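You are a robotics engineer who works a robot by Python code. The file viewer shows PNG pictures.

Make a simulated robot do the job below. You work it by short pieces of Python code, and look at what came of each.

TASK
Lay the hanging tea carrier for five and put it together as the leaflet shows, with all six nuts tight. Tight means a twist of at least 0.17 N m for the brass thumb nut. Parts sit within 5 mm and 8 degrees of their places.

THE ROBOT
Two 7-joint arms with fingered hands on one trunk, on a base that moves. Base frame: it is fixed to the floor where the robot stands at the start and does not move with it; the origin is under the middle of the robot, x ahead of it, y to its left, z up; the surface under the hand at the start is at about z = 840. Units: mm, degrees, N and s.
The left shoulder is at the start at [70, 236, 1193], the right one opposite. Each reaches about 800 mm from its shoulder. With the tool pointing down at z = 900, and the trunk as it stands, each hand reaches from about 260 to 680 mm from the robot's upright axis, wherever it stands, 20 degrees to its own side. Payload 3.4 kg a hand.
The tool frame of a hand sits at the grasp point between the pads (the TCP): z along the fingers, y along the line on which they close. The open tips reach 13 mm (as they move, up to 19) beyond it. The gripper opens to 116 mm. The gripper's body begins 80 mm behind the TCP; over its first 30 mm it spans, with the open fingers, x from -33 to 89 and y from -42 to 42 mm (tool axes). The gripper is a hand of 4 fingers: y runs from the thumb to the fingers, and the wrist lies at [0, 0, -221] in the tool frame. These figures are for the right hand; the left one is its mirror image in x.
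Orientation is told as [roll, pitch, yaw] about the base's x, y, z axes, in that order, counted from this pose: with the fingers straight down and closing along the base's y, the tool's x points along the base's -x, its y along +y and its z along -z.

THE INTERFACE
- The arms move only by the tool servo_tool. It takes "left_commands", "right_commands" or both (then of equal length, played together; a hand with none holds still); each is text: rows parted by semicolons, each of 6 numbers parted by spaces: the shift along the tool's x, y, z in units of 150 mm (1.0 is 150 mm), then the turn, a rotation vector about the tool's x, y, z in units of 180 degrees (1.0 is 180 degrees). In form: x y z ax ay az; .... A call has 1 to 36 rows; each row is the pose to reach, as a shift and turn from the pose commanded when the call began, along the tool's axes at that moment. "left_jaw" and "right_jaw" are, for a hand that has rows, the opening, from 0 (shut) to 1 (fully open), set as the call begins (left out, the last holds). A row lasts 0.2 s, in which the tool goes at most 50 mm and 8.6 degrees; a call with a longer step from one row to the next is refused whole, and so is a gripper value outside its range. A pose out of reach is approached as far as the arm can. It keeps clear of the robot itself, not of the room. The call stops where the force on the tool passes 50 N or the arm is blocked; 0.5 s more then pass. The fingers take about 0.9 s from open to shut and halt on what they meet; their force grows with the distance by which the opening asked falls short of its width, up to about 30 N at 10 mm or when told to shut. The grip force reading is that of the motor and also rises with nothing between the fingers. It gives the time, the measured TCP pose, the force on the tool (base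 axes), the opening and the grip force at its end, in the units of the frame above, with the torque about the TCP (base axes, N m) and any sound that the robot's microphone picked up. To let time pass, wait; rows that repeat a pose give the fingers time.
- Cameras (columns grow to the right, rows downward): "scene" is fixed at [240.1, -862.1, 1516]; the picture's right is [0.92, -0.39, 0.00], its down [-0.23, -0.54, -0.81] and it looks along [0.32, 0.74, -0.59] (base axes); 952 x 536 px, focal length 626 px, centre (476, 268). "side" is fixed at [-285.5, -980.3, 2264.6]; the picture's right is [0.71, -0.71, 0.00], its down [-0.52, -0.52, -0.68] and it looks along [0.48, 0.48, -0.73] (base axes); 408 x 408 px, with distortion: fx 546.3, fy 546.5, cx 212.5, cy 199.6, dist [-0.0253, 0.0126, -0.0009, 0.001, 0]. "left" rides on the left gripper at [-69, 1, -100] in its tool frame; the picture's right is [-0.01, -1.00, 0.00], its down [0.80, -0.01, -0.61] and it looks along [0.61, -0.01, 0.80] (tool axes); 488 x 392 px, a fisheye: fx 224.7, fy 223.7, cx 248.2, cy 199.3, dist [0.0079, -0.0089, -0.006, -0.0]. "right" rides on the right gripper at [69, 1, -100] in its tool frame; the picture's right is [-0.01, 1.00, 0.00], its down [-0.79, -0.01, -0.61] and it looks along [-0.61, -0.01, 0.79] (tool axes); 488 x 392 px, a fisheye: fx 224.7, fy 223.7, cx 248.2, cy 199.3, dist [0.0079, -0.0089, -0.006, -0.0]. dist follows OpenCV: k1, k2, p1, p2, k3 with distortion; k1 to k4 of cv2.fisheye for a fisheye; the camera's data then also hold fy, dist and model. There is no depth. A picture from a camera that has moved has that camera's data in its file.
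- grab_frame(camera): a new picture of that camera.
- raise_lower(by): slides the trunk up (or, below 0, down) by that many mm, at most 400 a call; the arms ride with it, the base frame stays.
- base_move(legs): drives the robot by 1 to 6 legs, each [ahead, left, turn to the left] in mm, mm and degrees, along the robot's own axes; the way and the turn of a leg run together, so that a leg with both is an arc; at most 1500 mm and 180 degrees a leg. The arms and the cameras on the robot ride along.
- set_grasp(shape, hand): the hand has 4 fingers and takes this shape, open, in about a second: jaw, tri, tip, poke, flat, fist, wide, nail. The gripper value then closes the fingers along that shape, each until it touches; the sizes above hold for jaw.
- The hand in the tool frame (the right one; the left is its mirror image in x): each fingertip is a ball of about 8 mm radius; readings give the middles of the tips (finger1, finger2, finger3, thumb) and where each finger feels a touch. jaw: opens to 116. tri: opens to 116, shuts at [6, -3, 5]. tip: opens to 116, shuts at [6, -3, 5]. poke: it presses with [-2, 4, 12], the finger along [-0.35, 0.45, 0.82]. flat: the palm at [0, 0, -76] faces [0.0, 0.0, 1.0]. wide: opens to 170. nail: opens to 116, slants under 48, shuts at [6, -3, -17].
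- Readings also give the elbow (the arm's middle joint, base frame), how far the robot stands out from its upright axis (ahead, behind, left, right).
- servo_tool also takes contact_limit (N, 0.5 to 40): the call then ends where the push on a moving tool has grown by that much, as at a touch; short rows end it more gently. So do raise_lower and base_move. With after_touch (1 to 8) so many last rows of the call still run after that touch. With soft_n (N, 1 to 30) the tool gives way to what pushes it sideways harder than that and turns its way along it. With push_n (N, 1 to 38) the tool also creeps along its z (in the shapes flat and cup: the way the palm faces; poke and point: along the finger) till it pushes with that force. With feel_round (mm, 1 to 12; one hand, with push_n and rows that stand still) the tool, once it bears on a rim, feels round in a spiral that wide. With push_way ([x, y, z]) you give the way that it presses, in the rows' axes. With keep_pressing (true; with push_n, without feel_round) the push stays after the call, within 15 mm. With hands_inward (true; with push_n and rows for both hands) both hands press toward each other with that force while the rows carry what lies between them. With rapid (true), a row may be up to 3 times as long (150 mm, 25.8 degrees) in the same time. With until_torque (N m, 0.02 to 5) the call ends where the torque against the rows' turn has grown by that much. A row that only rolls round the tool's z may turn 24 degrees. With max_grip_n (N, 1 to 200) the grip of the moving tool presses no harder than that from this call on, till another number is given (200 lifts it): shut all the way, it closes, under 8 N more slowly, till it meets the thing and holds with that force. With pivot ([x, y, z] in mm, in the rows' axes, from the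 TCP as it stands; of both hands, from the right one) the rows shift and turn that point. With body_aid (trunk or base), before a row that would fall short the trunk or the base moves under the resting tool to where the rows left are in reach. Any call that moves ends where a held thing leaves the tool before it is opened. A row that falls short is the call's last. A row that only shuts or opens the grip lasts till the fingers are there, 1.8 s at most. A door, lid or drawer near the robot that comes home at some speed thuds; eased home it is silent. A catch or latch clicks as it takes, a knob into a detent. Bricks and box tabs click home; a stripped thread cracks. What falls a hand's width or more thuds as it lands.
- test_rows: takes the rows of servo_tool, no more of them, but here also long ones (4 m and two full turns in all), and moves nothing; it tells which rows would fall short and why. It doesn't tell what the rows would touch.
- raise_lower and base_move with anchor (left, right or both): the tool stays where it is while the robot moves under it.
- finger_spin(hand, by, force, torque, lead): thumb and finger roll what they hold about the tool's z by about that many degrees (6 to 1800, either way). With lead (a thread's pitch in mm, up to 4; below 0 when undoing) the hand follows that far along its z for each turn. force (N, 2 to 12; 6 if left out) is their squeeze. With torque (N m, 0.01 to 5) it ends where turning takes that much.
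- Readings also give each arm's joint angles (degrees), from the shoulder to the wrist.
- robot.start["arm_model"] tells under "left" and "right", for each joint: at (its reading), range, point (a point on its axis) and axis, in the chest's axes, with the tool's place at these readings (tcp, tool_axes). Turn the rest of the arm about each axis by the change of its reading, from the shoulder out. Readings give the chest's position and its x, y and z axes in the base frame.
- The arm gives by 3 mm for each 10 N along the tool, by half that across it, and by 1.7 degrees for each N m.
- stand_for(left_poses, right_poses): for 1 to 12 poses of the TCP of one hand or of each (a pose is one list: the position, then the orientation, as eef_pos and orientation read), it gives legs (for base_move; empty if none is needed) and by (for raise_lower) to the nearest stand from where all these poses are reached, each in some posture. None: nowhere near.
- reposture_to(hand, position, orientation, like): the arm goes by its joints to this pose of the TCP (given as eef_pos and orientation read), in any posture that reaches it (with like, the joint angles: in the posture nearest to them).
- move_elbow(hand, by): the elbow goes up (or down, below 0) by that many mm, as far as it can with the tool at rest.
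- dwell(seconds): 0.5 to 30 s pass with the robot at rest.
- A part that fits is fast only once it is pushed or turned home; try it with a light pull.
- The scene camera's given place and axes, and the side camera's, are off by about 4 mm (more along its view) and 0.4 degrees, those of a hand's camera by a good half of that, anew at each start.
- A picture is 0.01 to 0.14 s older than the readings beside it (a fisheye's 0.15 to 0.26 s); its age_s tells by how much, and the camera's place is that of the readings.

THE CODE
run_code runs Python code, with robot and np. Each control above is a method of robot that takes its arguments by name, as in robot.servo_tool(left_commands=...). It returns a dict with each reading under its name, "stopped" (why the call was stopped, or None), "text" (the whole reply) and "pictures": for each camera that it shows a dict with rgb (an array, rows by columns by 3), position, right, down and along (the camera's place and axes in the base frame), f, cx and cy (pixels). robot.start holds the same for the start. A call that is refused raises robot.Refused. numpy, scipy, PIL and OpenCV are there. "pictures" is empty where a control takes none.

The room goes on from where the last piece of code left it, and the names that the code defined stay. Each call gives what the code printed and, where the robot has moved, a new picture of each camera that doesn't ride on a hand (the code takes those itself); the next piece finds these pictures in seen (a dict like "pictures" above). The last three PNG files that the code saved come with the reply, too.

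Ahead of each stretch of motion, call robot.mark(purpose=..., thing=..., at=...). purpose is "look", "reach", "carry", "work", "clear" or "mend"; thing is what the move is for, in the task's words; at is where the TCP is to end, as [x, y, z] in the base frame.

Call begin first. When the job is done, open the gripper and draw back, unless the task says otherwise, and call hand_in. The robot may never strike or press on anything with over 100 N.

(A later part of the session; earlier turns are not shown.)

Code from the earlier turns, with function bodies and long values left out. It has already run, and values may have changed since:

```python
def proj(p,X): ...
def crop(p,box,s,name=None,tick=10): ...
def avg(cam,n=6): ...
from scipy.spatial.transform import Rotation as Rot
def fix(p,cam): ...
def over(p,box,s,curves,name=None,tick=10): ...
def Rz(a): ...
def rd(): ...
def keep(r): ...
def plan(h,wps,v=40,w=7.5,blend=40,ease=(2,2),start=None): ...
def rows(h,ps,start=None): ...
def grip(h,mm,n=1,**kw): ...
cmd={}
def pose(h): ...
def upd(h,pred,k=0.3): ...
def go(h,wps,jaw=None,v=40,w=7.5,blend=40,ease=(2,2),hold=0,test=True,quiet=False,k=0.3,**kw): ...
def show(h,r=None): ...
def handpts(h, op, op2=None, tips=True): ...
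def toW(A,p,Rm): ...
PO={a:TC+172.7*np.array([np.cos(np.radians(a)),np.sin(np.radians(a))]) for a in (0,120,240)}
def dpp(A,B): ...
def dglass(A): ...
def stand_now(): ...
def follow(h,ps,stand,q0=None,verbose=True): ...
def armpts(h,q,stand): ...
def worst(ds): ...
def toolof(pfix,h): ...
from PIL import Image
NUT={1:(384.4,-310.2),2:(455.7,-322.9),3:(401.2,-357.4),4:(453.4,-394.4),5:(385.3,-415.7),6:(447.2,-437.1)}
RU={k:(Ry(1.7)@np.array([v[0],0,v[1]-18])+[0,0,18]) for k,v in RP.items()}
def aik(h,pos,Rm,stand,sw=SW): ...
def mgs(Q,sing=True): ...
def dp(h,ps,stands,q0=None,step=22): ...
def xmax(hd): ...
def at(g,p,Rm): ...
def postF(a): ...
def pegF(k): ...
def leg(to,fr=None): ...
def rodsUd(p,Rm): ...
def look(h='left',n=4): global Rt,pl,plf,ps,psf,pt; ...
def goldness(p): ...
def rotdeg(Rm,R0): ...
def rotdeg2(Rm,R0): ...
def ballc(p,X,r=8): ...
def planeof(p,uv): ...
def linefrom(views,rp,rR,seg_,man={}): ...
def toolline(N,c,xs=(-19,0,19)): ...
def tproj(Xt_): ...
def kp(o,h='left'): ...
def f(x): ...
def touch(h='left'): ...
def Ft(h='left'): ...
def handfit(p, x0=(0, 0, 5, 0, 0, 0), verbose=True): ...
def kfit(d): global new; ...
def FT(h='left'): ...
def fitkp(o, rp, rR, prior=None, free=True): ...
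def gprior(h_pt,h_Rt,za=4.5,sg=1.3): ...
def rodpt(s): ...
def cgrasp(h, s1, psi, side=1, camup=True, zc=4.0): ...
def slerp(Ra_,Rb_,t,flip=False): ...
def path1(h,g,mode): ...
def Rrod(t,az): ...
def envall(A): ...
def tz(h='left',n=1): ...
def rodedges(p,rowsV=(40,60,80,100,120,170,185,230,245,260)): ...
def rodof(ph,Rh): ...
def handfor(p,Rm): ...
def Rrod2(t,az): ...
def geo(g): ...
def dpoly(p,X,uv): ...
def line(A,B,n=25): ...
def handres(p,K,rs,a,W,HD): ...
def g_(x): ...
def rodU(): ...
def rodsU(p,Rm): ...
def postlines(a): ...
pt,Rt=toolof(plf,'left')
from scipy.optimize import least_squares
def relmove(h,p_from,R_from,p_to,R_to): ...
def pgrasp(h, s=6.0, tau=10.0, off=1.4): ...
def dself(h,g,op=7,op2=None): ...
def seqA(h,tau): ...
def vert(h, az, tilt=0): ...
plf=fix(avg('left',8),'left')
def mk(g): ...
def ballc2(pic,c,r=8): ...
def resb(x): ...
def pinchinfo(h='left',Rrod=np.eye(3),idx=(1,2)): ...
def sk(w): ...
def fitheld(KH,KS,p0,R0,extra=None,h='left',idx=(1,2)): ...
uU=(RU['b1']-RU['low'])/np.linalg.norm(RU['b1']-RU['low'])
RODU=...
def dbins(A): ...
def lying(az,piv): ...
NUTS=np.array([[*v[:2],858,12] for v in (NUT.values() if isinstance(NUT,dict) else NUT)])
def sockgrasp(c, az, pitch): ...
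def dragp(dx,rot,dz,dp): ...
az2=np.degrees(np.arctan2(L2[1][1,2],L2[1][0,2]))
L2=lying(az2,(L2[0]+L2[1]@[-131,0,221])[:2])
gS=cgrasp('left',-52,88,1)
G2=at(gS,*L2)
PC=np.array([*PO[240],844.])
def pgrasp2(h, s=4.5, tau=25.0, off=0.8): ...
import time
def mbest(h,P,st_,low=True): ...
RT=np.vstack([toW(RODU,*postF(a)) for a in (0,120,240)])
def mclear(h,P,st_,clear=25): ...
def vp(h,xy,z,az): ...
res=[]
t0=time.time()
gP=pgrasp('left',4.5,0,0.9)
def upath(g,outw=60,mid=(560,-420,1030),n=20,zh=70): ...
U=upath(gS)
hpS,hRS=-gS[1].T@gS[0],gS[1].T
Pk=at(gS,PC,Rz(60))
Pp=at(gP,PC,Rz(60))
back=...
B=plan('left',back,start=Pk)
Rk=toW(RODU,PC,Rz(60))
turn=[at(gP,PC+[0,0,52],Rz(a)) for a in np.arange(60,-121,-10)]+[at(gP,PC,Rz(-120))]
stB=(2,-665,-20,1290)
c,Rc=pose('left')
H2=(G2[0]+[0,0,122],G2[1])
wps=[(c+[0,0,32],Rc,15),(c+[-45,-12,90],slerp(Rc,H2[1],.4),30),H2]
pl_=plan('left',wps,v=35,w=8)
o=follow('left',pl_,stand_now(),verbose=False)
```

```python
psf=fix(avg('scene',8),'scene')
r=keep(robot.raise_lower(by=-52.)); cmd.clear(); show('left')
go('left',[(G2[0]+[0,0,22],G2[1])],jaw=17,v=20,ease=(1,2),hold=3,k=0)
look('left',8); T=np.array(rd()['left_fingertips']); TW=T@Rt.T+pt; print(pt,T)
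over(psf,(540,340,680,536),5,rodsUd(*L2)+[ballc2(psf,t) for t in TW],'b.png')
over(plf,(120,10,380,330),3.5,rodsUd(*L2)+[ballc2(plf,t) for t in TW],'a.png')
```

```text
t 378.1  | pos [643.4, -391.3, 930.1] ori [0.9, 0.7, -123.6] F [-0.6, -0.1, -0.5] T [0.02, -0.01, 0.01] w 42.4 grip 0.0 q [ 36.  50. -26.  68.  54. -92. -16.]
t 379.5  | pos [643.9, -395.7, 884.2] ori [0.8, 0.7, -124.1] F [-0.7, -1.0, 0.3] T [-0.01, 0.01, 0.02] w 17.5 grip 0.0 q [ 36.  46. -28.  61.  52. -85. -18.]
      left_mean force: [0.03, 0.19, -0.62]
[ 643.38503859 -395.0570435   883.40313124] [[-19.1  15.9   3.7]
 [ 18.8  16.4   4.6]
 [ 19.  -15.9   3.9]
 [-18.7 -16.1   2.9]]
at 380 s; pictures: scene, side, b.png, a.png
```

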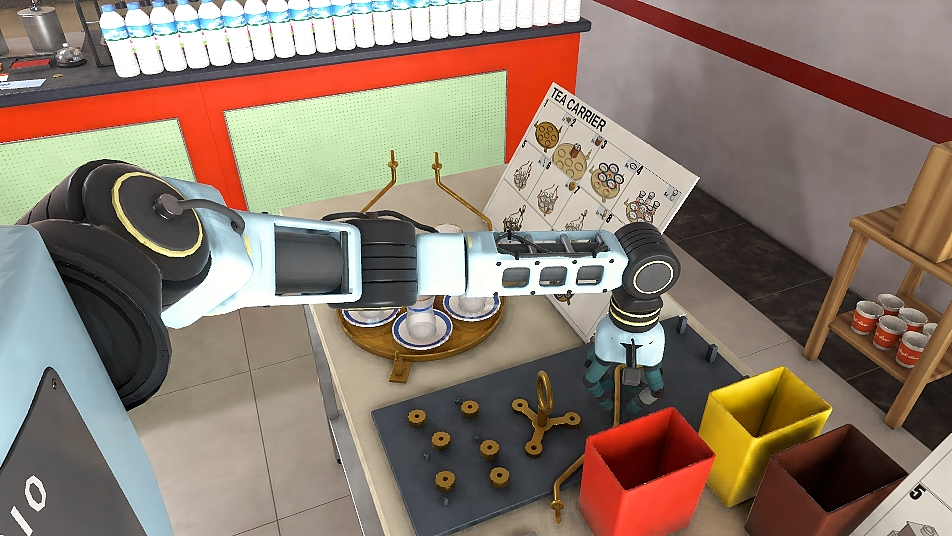

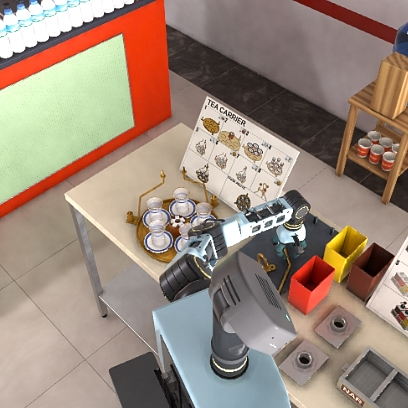

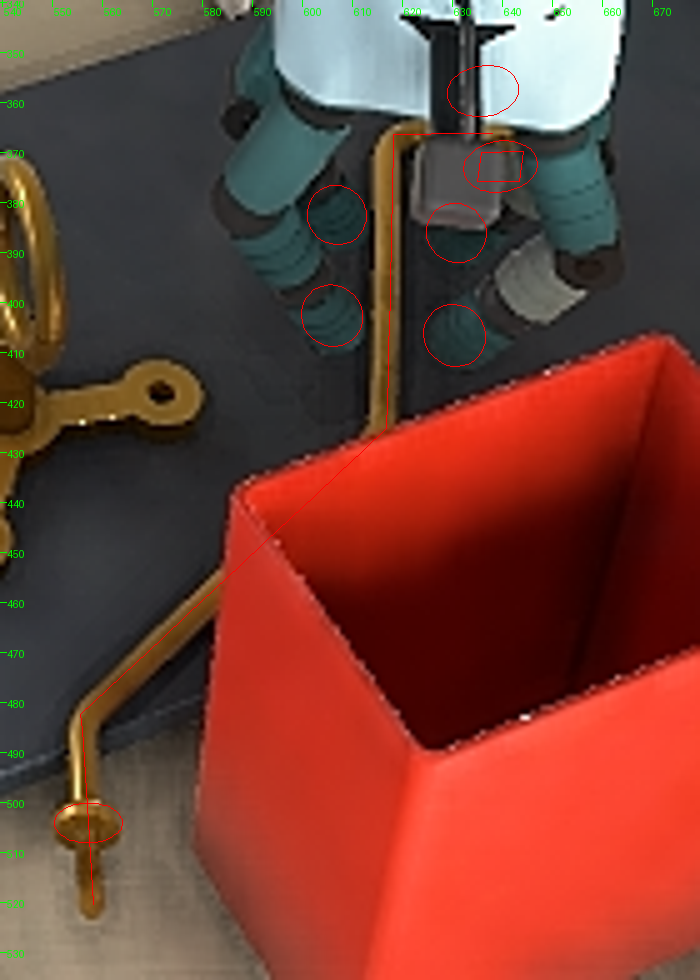

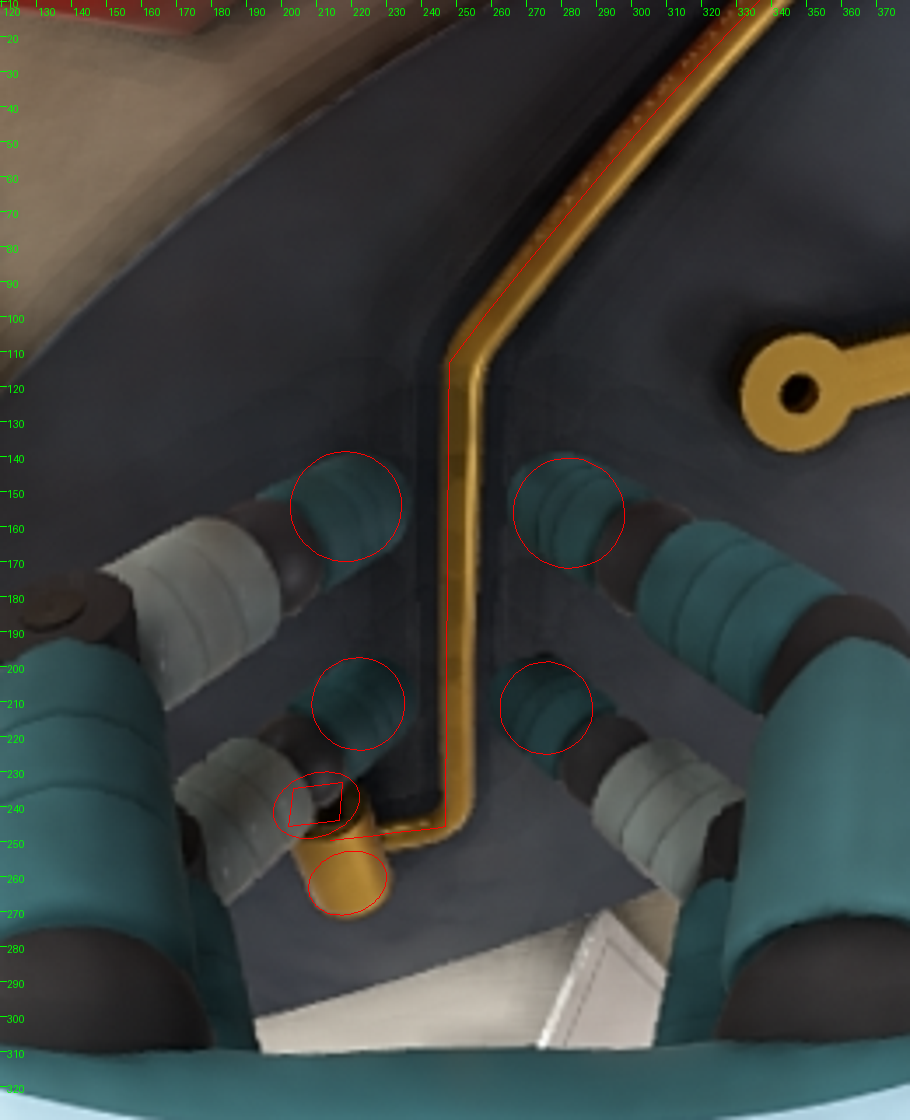

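```python
c,Rc=pose('left'); d=-1.5*Rt[:,1]+[0,0,G2[0][2]+0.3-pt[2]]; print(d)
ps_=[(c+[d[0]*a,d[1]*a,d[2]*b],Rc) for a,b in ((.4,.2),(.8,.42),(1,.64),(1,.8),(1,.9),(1,.96),(1,1))]
r=keep(robot.servo_tool(left_commands=rows('left',ps_),contact_limit=2.5,left_jaw=12/116)); upd('left',None if r['stopped'] else ps_[-1],0); show('left')
grip('left',0,1,max_grip_n=5); touch(); print(tz())
look('left',8); T=np.array(rd()['left_fingertips']); TW=T@Rt.T+pt
over(plf,(150,60,350,330),4,rodsUd(*L2),'a.png')
```

```text
[ -1.23994151   0.84393582 -21.75608254]
t 381.7 STOP:stopped in row 7 (left hand): the force on the tool changed by as much as was asked; the commanded pose now lies on the row's line, as far along as the tool got | pos [641.3, -395.4, 864.1] ori [0.8, 0.7, -124.1] F [0.0, -0.7, 0.0] T [0.0, -0.02, -0.01] w 12.5 grip 0.0 q [ 35.  44. -28.  58.  51. -83. -20.]
t 382.7  | pos [641.3, -395.3, 863.9] ori [0.8, 0.7, -124.0] F [0.8, 0.5, 0.3] T [0.03, 0.01, -0.01] w 5.7 grip 5.1 q [ 35.  44. -28.  58.  51. -83. -20.]
      left_mean force: [-0.32, 0.21, 0.24] / left_touch: [[-19.5, 3.1, 5.0], [18.5, 4.0, 5.1], [19.3, -3.0, 4.4], [-19.0, -4.1, 5.7]]
tips [[-19.7, 9.1, 4.5], [18.4, 10.6, 3.8], [19.1, -8.8, 4.2], [-19.1, -8.5, 4.4]] 
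 touch-tip dz [np.float64(0.5), np.float64(1.3), np.float64(0.2), np.float64(1.3)] touch z [5.0, 5.1, 4.4, 5.7]
touch z [5.0, 5.1, 4.4, 5.7] mean 5.05 | tips z 4.22 y [9.1, 10.6, -8.8, -8.5] | w 5.7 N 5.1
at 383 s; pictures: scene, side, a.png
```

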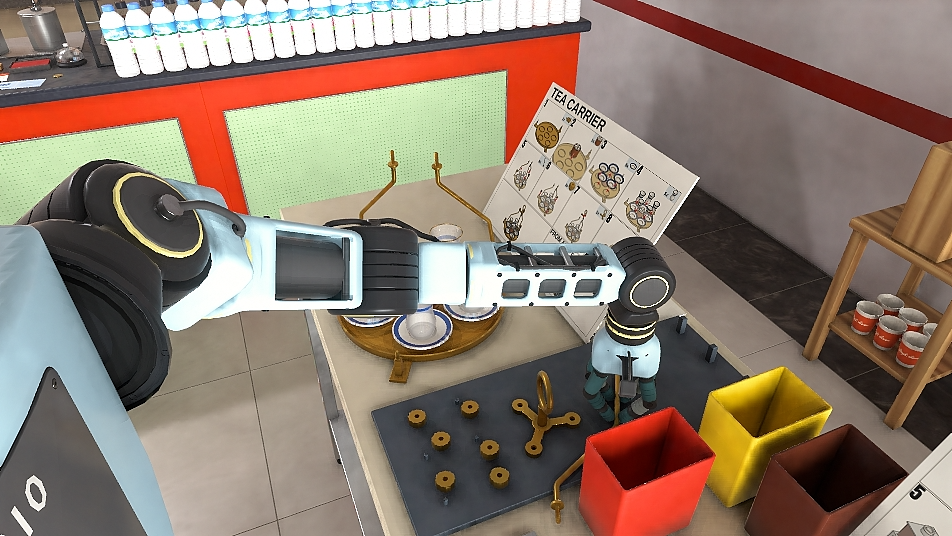

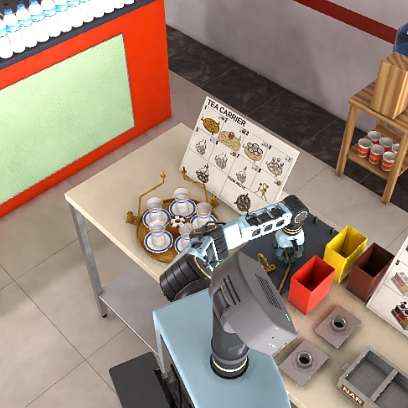

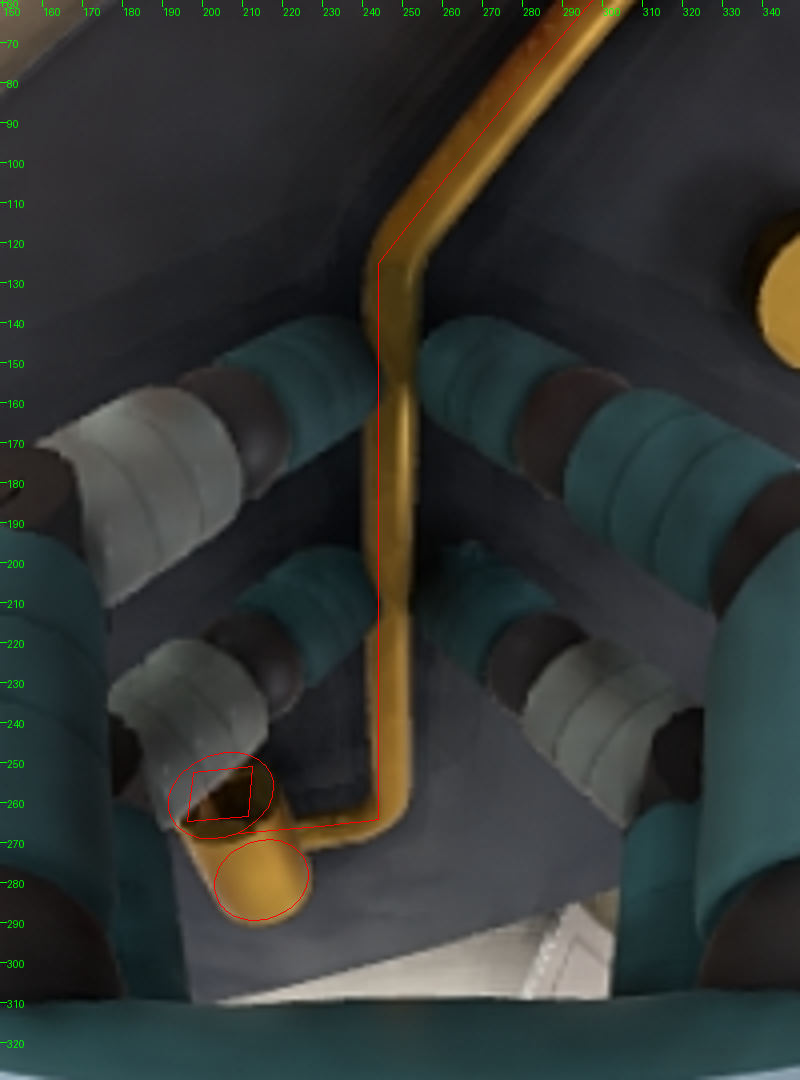

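```python
robot.mark(purpose='carry',thing='second rod to the near right tray post',at=[float(v) for v in at(gS,PC,Rz(60))[0]])
c,Rc=pose('left'); pt0,Rt0=pt.copy(),Rt.copy()
ps_=[(c+[0,0,z],Rc) for z in (0,0,2,7,15,22,25,25,25)]
r=keep(robot.servo_tool(left_commands=rows('left',ps_),left_jaw=0,max_grip_n=9)); upd('left',ps_[-1],0); show('left'); touch(); print(tz())
look('left',8); T=np.array(rd()['left_fingertips']); TW=T@Rt.T+pt
over(psf,(540,340,680,536),5,rodsUd(L2[0]+[0,0,25],L2[1])+[ballc2(psf,t) for t in TW],'b.png')
over(plf,(150,0,400,330),3.5,rodsUd(L2[0]+pt-pt0,L2[1]),'a.png')
```

```text
t 384.7  | pos [642.8, -396.2, 888.8] ori [0.8, 0.7, -124.1] F [0.3, 0.1, -1.2] T [0.0, -0.04, 0.01] w 5.7 grip 9.2 q [ 35.  46. -27.  62.  52. -86. -18.]
      left_mean force: [0.14, 0.05, -1.26] / left_touch: [[-17.8, 2.2, 4.6], [19.0, 4.2, 4.4], [17.6, -2.9, 4.7], [-18.8, -4.1, 4.2]]
tips [[-19.7, 9.1, 4.5], [19.1, 9.0, 3.5], [19.1, -8.8, 4.2], [-19.1, -8.5, 4.4]] 
 touch-tip dz [np.float64(0.1), np.float64(0.9), np.float64(0.5), np.float64(-0.2)] touch z [4.6, 4.4, 4.7, 4.2]
touch z [4.6, 4.4, 4.7, 4.2] mean 4.47 | tips z 4.15 y [9.1, 9.0, -8.8, -8.5] | w 5.7 N 9.2
at 385 s; pictures: scene, side, b.png, a.png
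```

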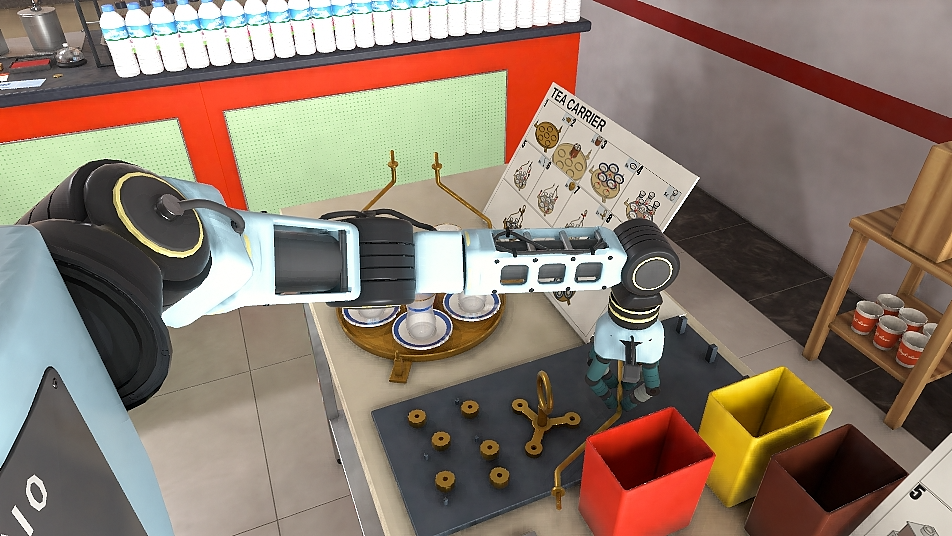

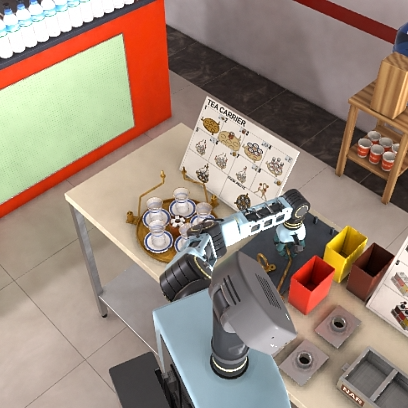

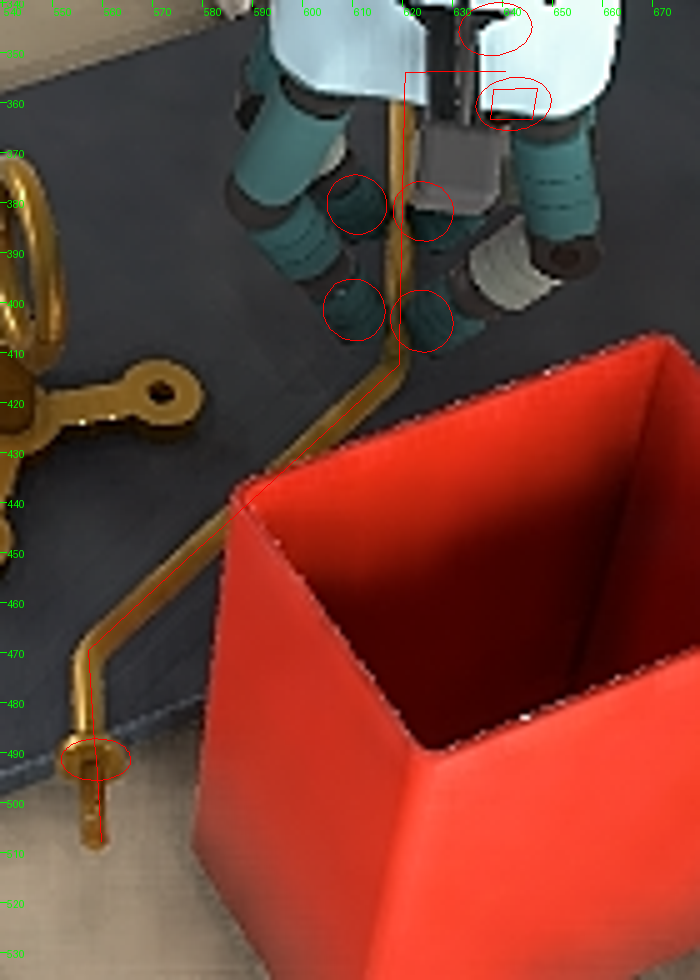

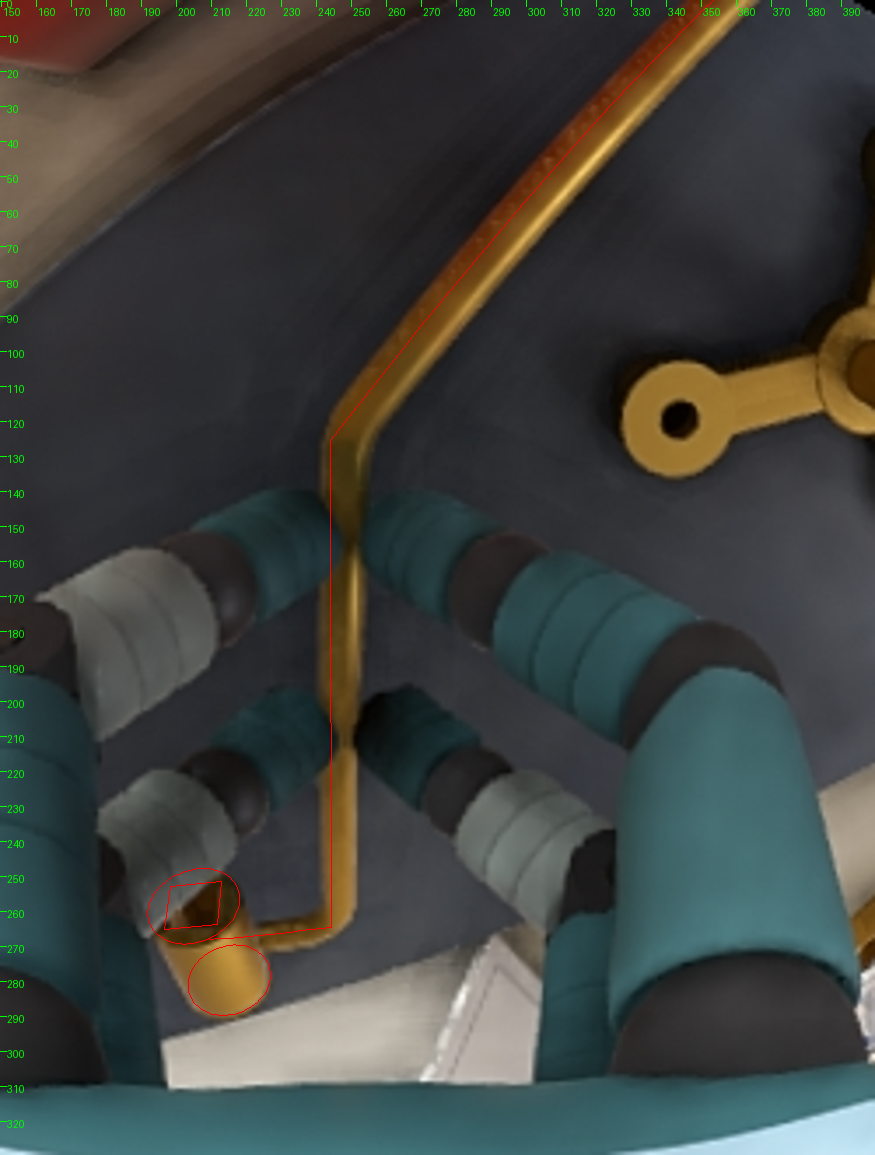

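```python
pr=L2[0]+pt-pt0-1.3*Rt[:,1]+[0,0,-0.5]; hp=Rt.T@(pr-pt); hR=Rt.T@L2[1]
c,Rc=pose('left'); P1=handfor(np.array([*PO[240],903.]),Rz(60)); A=60-90-az2
Rv=Rz(A)@Rc; dR=Rot.from_matrix(P1[1]@Rv.T).as_rotvec(); wps=[(c+[0,0,35],Rc,0)]
for t in np.linspace(0,1,24):
    a=np.clip((t-.03)/.85,0,1); Rm=Rot.from_rotvec(Rz(A*(a-1))@dR*t).as_matrix()@Rz(A*a)@Rc
    p=(1-t)**3*(c+[0,0,68])+3*t*(1-t)**2*(c+[-15,10,160])+3*t*t*(1-t)*(P1[0]+[50,-35,55])+t**3*P1[0]; wps.append((p,Rm,0))
pl_=plan('left',wps,v=32,w=7.3,ease=(3,4)); st=stand_now(); print(len(pl_)); o=follow('left',pl_,st)
print('rod',worst([envall(toW(RODU,*rodof(*b))) for b in pl_[1:]]),'nuts',min(dpp(toW(RODU,*rodof(*b)),NUTS) for b in pl_))
print('hand',worst([envall(toW(handpts('left',7),*b)) for b in pl_[1:]]))
print('arm',worst([envall(armpts('left',q,st)) for q,e in o]),'arm-rod',min(dpp(armpts('left',q,st),toW(RODU,*rodof(*b))) for (q,e),b in zip(o,pl_)))
print([round(rodof(*b)[0][2]) for b in pl_])
fin=handfor(PC,Rz(60)); print(robot.test_rows(left_commands=rows('left',pl_+[fin]))['text'])
```

```text
23
    [ 36.  47. -27.  63.  52. -87. -18.] 0.0
    [ 39.  51. -24.  69.  56. -97. -16.] 0.0
    [  30.   56.  -10.   72.   71. -101.   -5.] 0.0
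    [   2.   55.   23.   84.   83. -100.    6.] 0.0
    [ -16.   38.   52.   96.   86. -101.   11.] 0.0
    [-23.  19.  70. 103.  92. -99.   9.] 0.0
    [-22.   2.  82. 103. 100. -95.   2.] 0.0
    [ -20.    1.   87.   90.  108. -100.   -9.] 0.0
    [ -20.    1.   87.   88.  109. -101.  -10.] 0.0
rod {'leaf': 59, 'glass': 50, 'bins': 17, 'table': 48, 'spider': 38, 'rod3': 193, 'rod1': 217} nuts 57.951696581846804
hand {'leaf': 121, 'glass': 76, 'bins': 45, 'table': 56, 'spider': 24, 'rod3': 105, 'rod1': 106}
arm {'leaf': 172, 'glass': 159, 'bins': 134, 'table': 107, 'spider': 140, 'rod3': 108, 'rod1': 109} arm-rod 173.1179472300936
[892, 908, 932, 955, 961, 965, 967, 969, 969, 968, 966, 964, 960, 956, 951, 945, 939, 932, 925, 917, 910, 905, 903]
every row is in reach
left fingertips at the last pose, as now bent (base frame): [[372.0, -234.0, 956.0], [375.0, -229.0, 918.0], [365.0, -244.0, 916.0], [362.0, -249.0, 953.0]]
at 385 s; pictures: scene, side
```

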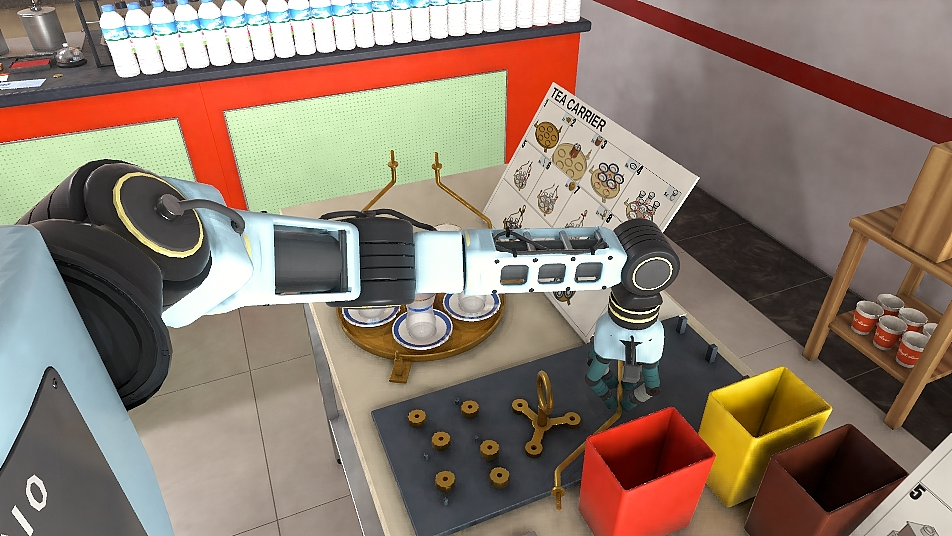

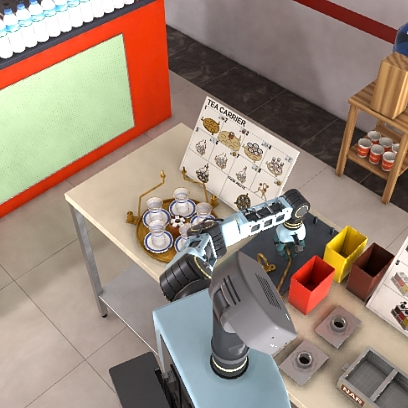

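```python
go('left',wps,v=32,w=7.3,ease=(3,4),hold=3,k=0); touch(); print(tz())
look('left',8); p,Rm=rodof(pt,Rt); print(p,rotdeg(Rm,Rz(60)))
over(psf,(290,180,440,395),5,rodsUd(p,Rm)+postlines(240),'b.png')
over(plf,(170,220,300,330),8,rodsUd(p,Rm)+postlines(240),'a.png')
```

```text
t 390.7  | pos [365.3, -237.0, 994.5] ori [88.9, -81.8, -121.1] F [-0.2, 0.1, -1.3] T [0.0, 0.02, -0.02] w 6.1 grip 9.1 q [-25.   2.  82.  87. 114. -96. -12.]
      left_mean force: [0.14, 0.0, -1.41] / left_touch: [[-17.9, 3.4, 4.8], [19.4, 4.5, 6.6], [17.0, -3.3, 5.5], [-19.3, -4.3, 4.6]]
tips [[-19.4, 7.4, 3.1], [19.1, 9.0, 3.5], [19.1, -8.0, 3.8], [-19.1, -8.5, 4.4]] 
 touch-tip dz [np.float64(1.7), np.float64(3.1), np.float64(1.7), np.float64(0.2)] touch z [4.8, 6.6, 5.5, 4.6]
touch z [4.8, 6.6, 5.5, 4.6] mean 5.38 | tips z 3.70 y [7.4, 9.0, -8.0, -8.5] | w 6.1 N 9.1
[ 392.63856129 -206.12691492  901.92183178] [-0.28  0.39 -0.12]
at 391 s; pictures: scene, side, b.png, a.png
```

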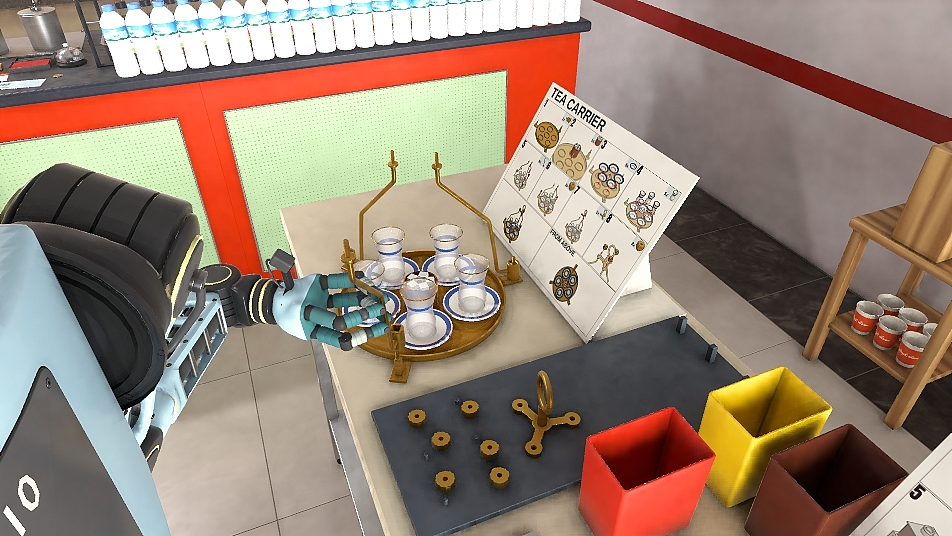

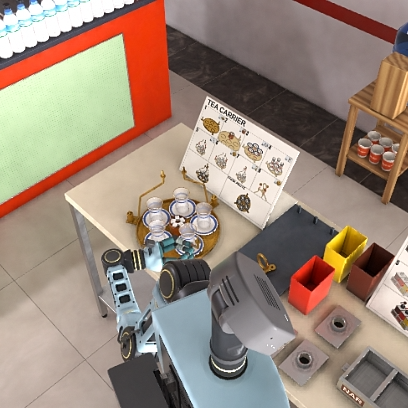

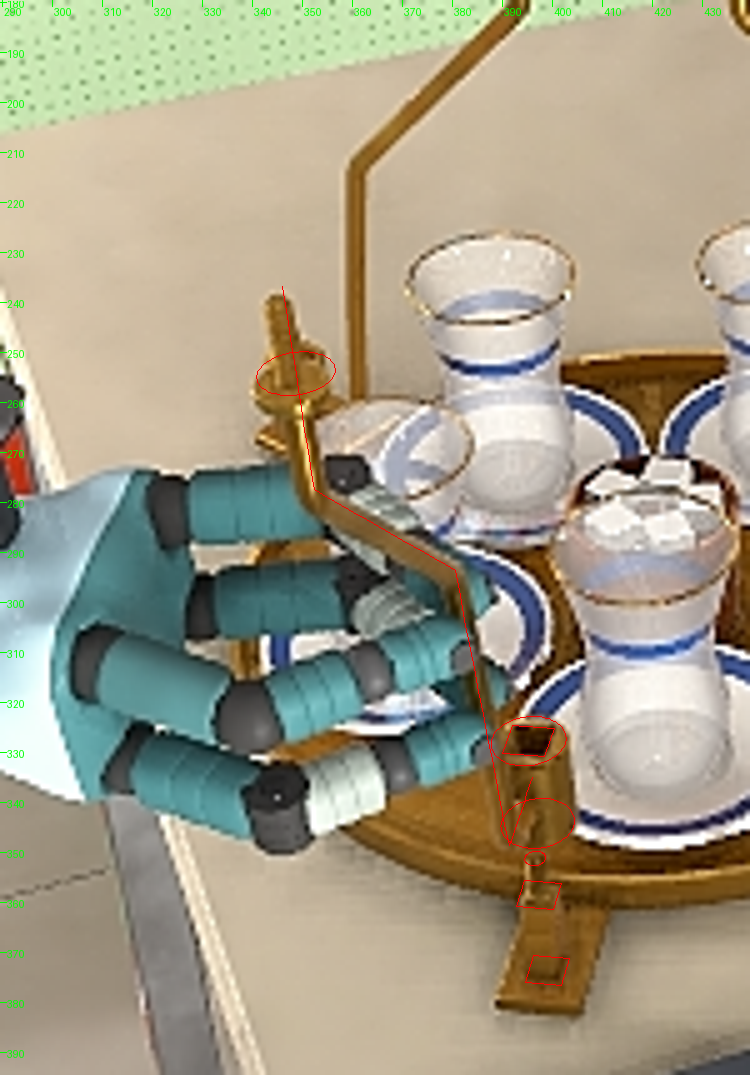

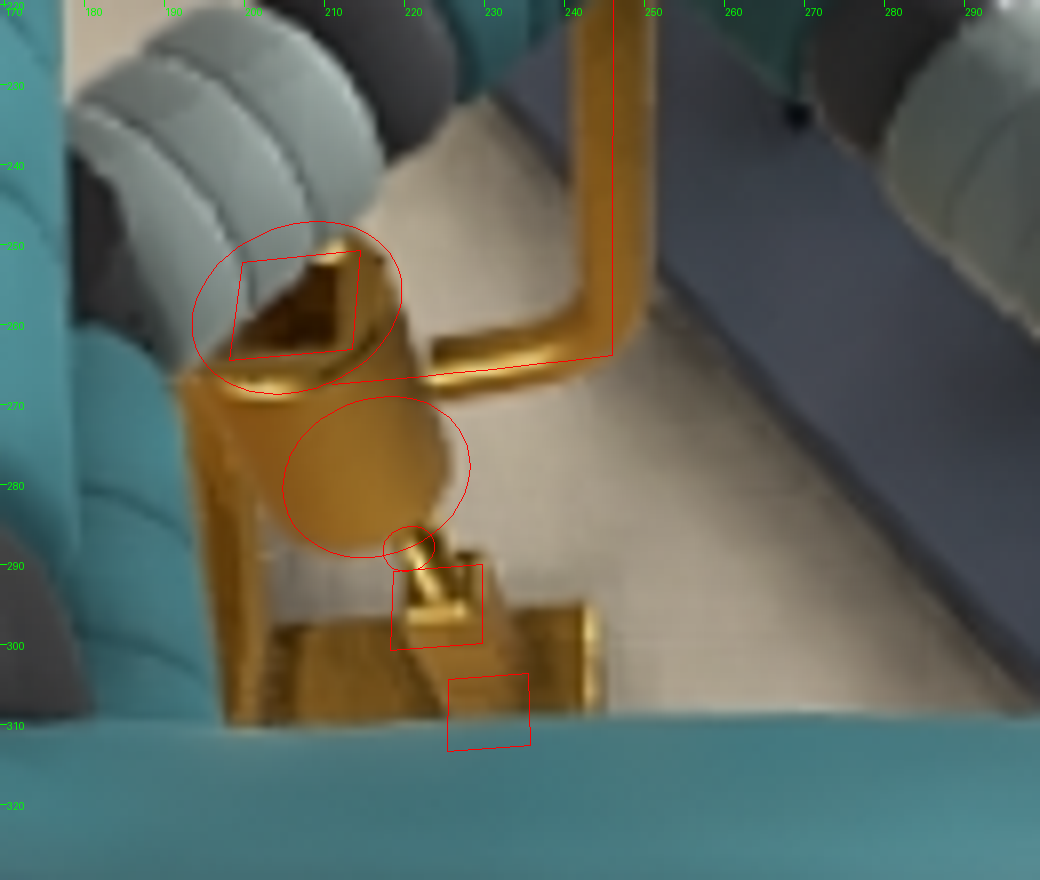

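```python
plf=fix(avg('left',10),'left'); psf=fix(avg('scene',10),'scene')
def enh(im,g=.7,k=1.25):
    a=np.array(im).astype(float); return Image.fromarray(np.clip(255*(a/255)**g*k,0,255).astype(np.uint8))
enh(crop(psf,(378,316,418,386),15,None,5)).save('b.png'); enh(crop(plf,(190,243,250,313),15,None,5)).save('a.png'); crop(psf,(330,230,395,305),12,'c.png',5)
```

```text
at 391 s; pictures: b.png, a.png, c.png
```

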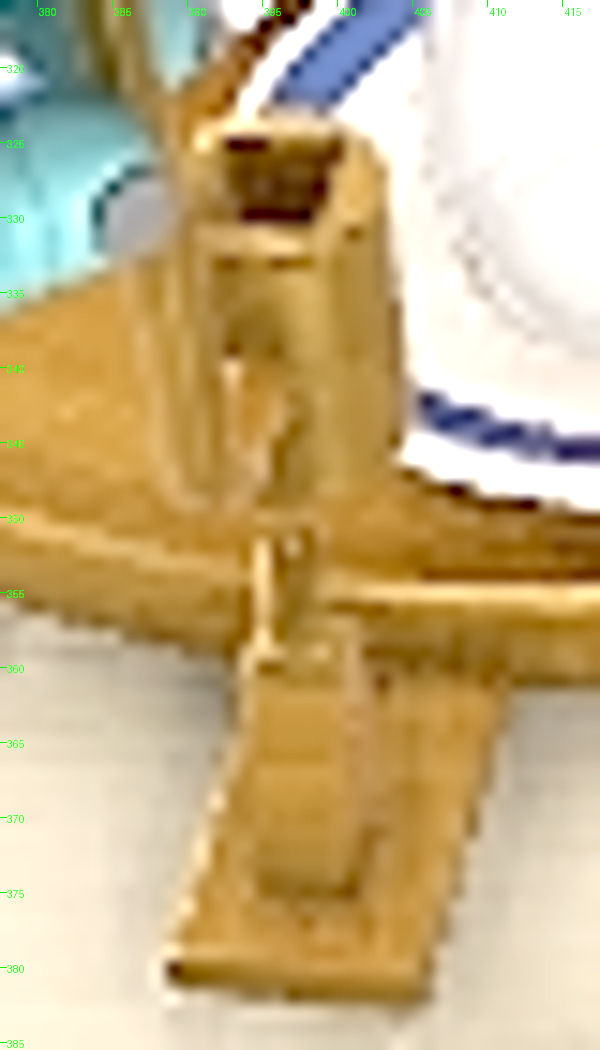

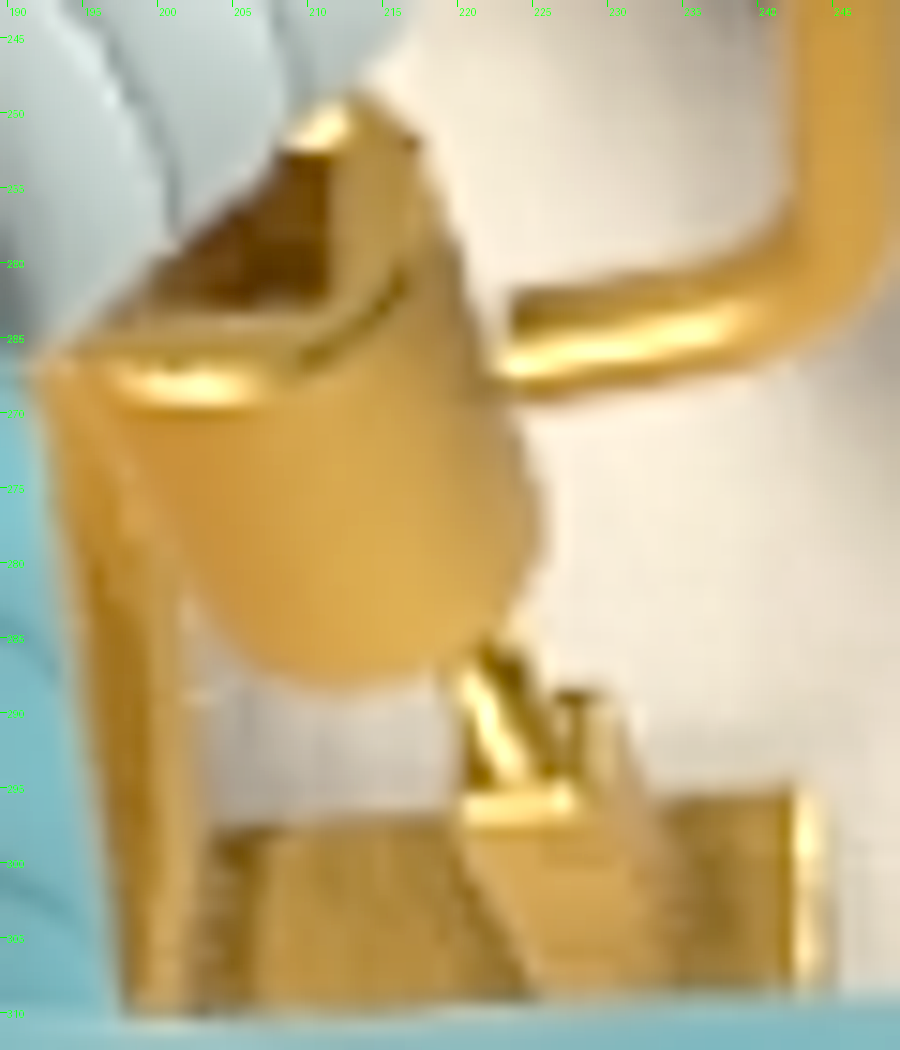

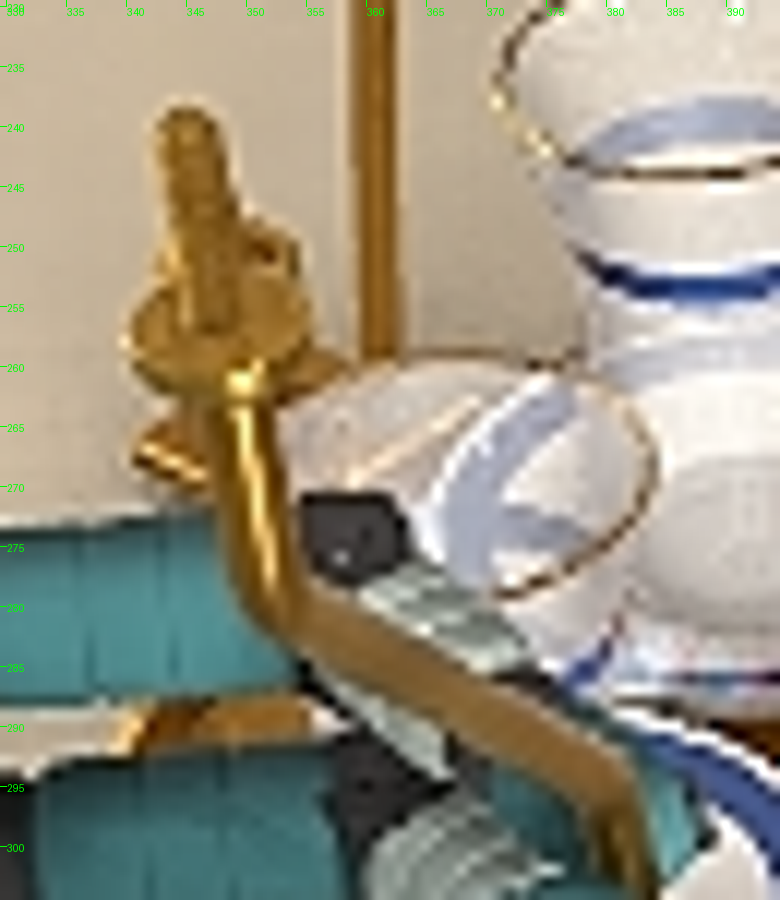

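```python
p0,R0=rodof(pt,Rt)
def f(x):
    p=p0+x[:3]; Rm=R0@Rot.from_rotvec(np.radians(x[3:6])).as_matrix(); b=x[6:9]; po=np.array([*PO[240],0])+x[9:12]; r=[]
    H_=lambda X:proj(plf,(X-b)[None])[0]; S_=lambda X:proj(psf,X[None])[0]
    r+=list((H_(p+Rm@RU['sock'])-[204.8,258.1])/.7)+list((H_(p)-[214.4,278.6])/.5)+list((H_(p+Rm@RU['low'])-[246,262])/1.5)
    r+=list((H_(po+[0,0,873])-[225,293])/.5)+list((H_(po+[0,0,888])-[221.5,286.5])/1)
    for k,v,sg in (('sock',(396.2,327.6),.4),('tip',(344.9,240),.7),('col',(347.8,257.5),.7),('b2',(352,280),1),('b1',(380.5,295),1)): r+=list((S_(p+Rm@RU[k])-v)/sg)
    r+=list((S_(po+[0,0,873])-[397.3,358.3])/.5)+list((S_(po+[0,0,844])-[398.4,372.8])/.5)+list((S_(po+[0,0,888])-[396.4,351.3])/.5)
    for xx,yy,zz in ((-19,-.5,5.3),(19,.5,6.5)):
        g=pt+b+Rt@np.array([xx,yy,zz]); a=p+Rm@RU['low']; u=Rm@uU; d=(g-a)-u*((g-a)@u); r+=list(d/.8)
    r+=list(b/2.5)+list(x[9:12]/[1.5,1.5,1])
    return np.array(r)
s=least_squares(f,np.zeros(12)); x=s.x; print(x.round(1),'\n',s.fun.round(1))
pp=p0+x[:3]; RR=R0@Rot.from_rotvec(np.radians(x[3:6])).as_matrix(); po=np.array([*PO[240],0])+x[9:12]
C_=np.linalg.inv(s.jac.T@s.jac); J=np.zeros((3,12)); J[:,:3]=-np.eye(3); J[:,9:]=np.eye(3)
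print('post-socket',(po+[0,0,844]-pp).round(1),'sd',np.sqrt(np.diag(J@C_@J.T)).round(1),'rot',rotdeg(RR,Rz(60)))
```

```text
[ 1.8  2.3 -2.2 -1.1 -0.8  1.3  2.   1.3 -4.2  0.2 -0.2  1.2] 
 [ 0.5 -1.   1.  -0.4 -0.7  0.9  0.7  1.8  0.2 -0.5 -1.5  0.2 -0.3  0.7
  0.1  0.1  0.1  0.5 -0.3 -0.2  0.3  0.3  1.2 -0.3  0.5 -0.8 -1.7 -1.4
 -0.3 -0.8 -1.3 -0.2  0.8  0.5 -1.7  0.1 -0.1  1.2]
post-socket [ -3.4  -2.2 -54.5] sd [0.7 0.5 0.8] rot [-1.41 -0.39  1.21]
at 391 s; pictures: none, as the robot has not moved
```

```python
tg=relmove('left',pp-x[6:9]+pose('left')[0]*0,RR,pp-x[6:9]+[-3.1,-2.3,0],Rz(60)); c,Rc=pose('left')
dz=[-2,-5.5,-10,-15,-20,-22.5,-24,-25.5,-27,-31,-36,-41,-46,-50,-52.5,-54,-55.5,-57]
ps_=[(c+(tg[0]-c)*a+[0,0,z],slerp(Rc,tg[1],a)) for z,a in zip(dz,[.55]+[1]*20)]
r=keep(robot.servo_tool(left_commands=rows('left',ps_),contact_limit=3.5))
upd('left',None if r['stopped'] else ps_[-1],0); show('left'); print(tz())
look('left',8)
over(psf,(330,240,440,395),6,rodsUd(PC,Rz(60)),'b.png'); crop(plf,(150,100,350,330),4,'a.png')
```

```text
t 393.4 STOP:stopped in row 11 (left hand): the force on the tool changed by as much as was asked; the commanded pose now lies on the row's line, as far along as the tool got | pos [364.3, -239.2, 968.1] ori [80.8, -81.9, -114.0] F [0.3, -0.3, -0.3] T [-0.01, -0.01, -0.01] w 4.7 grip 8.5 q [-24.   3.  81.  82. 112. -98. -16.]
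None
at 393 s; pictures: scene, side, b.png, a.png
```

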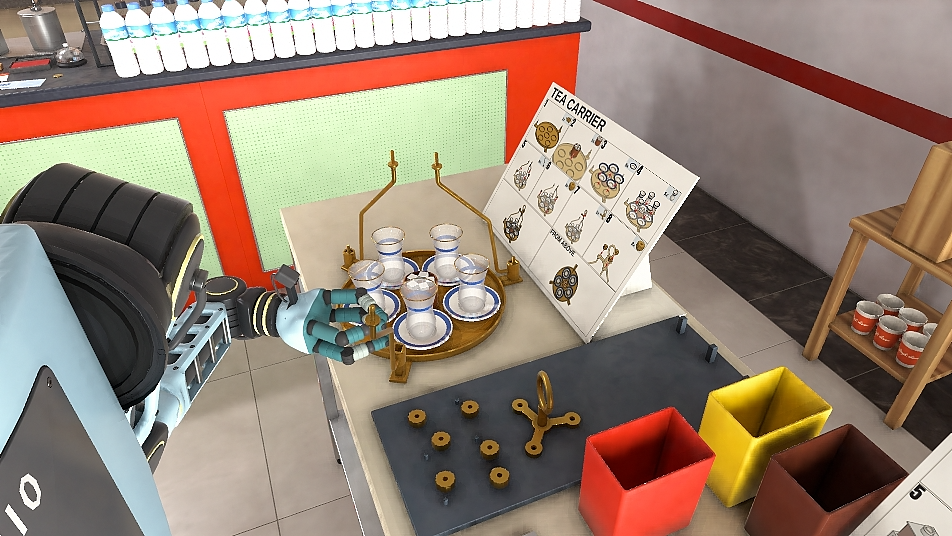

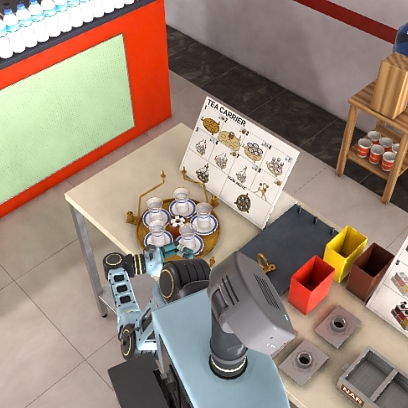

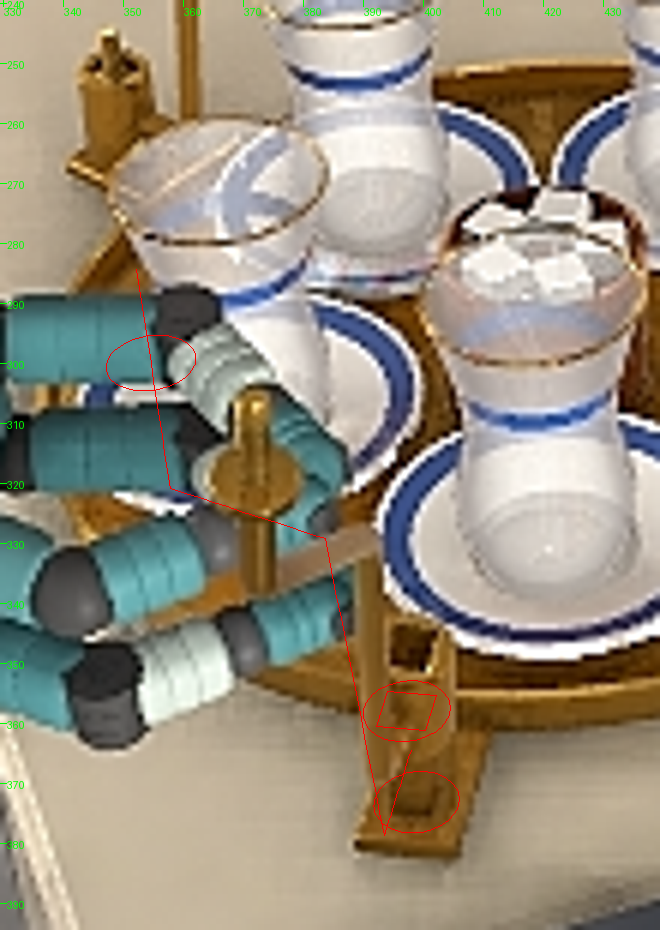

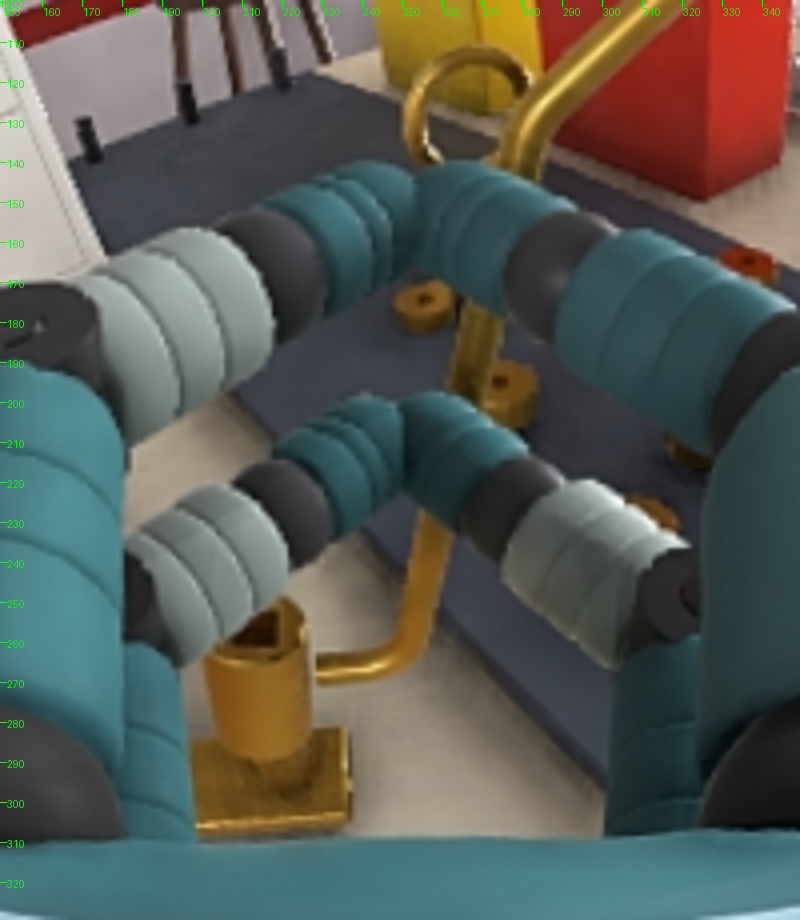

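```python
a=robot.grab_frame(camera='scene'); print(a['text'][:300])
plf=fix(avg('left',10),'left'); psf=fix(avg('scene',10),'scene'); pt,Rt=toolof(plf,'left')
crop(psf,(355,295,420,390),11,'b.png',5); crop(plf,(180,0,400,320),3.3,'a.png'); enh(crop(plf,(190,240,260,313),14,None,5)).save('c.png')
```

```text
taken
at 393 s; pictures: b.png, a.png, c.png
```

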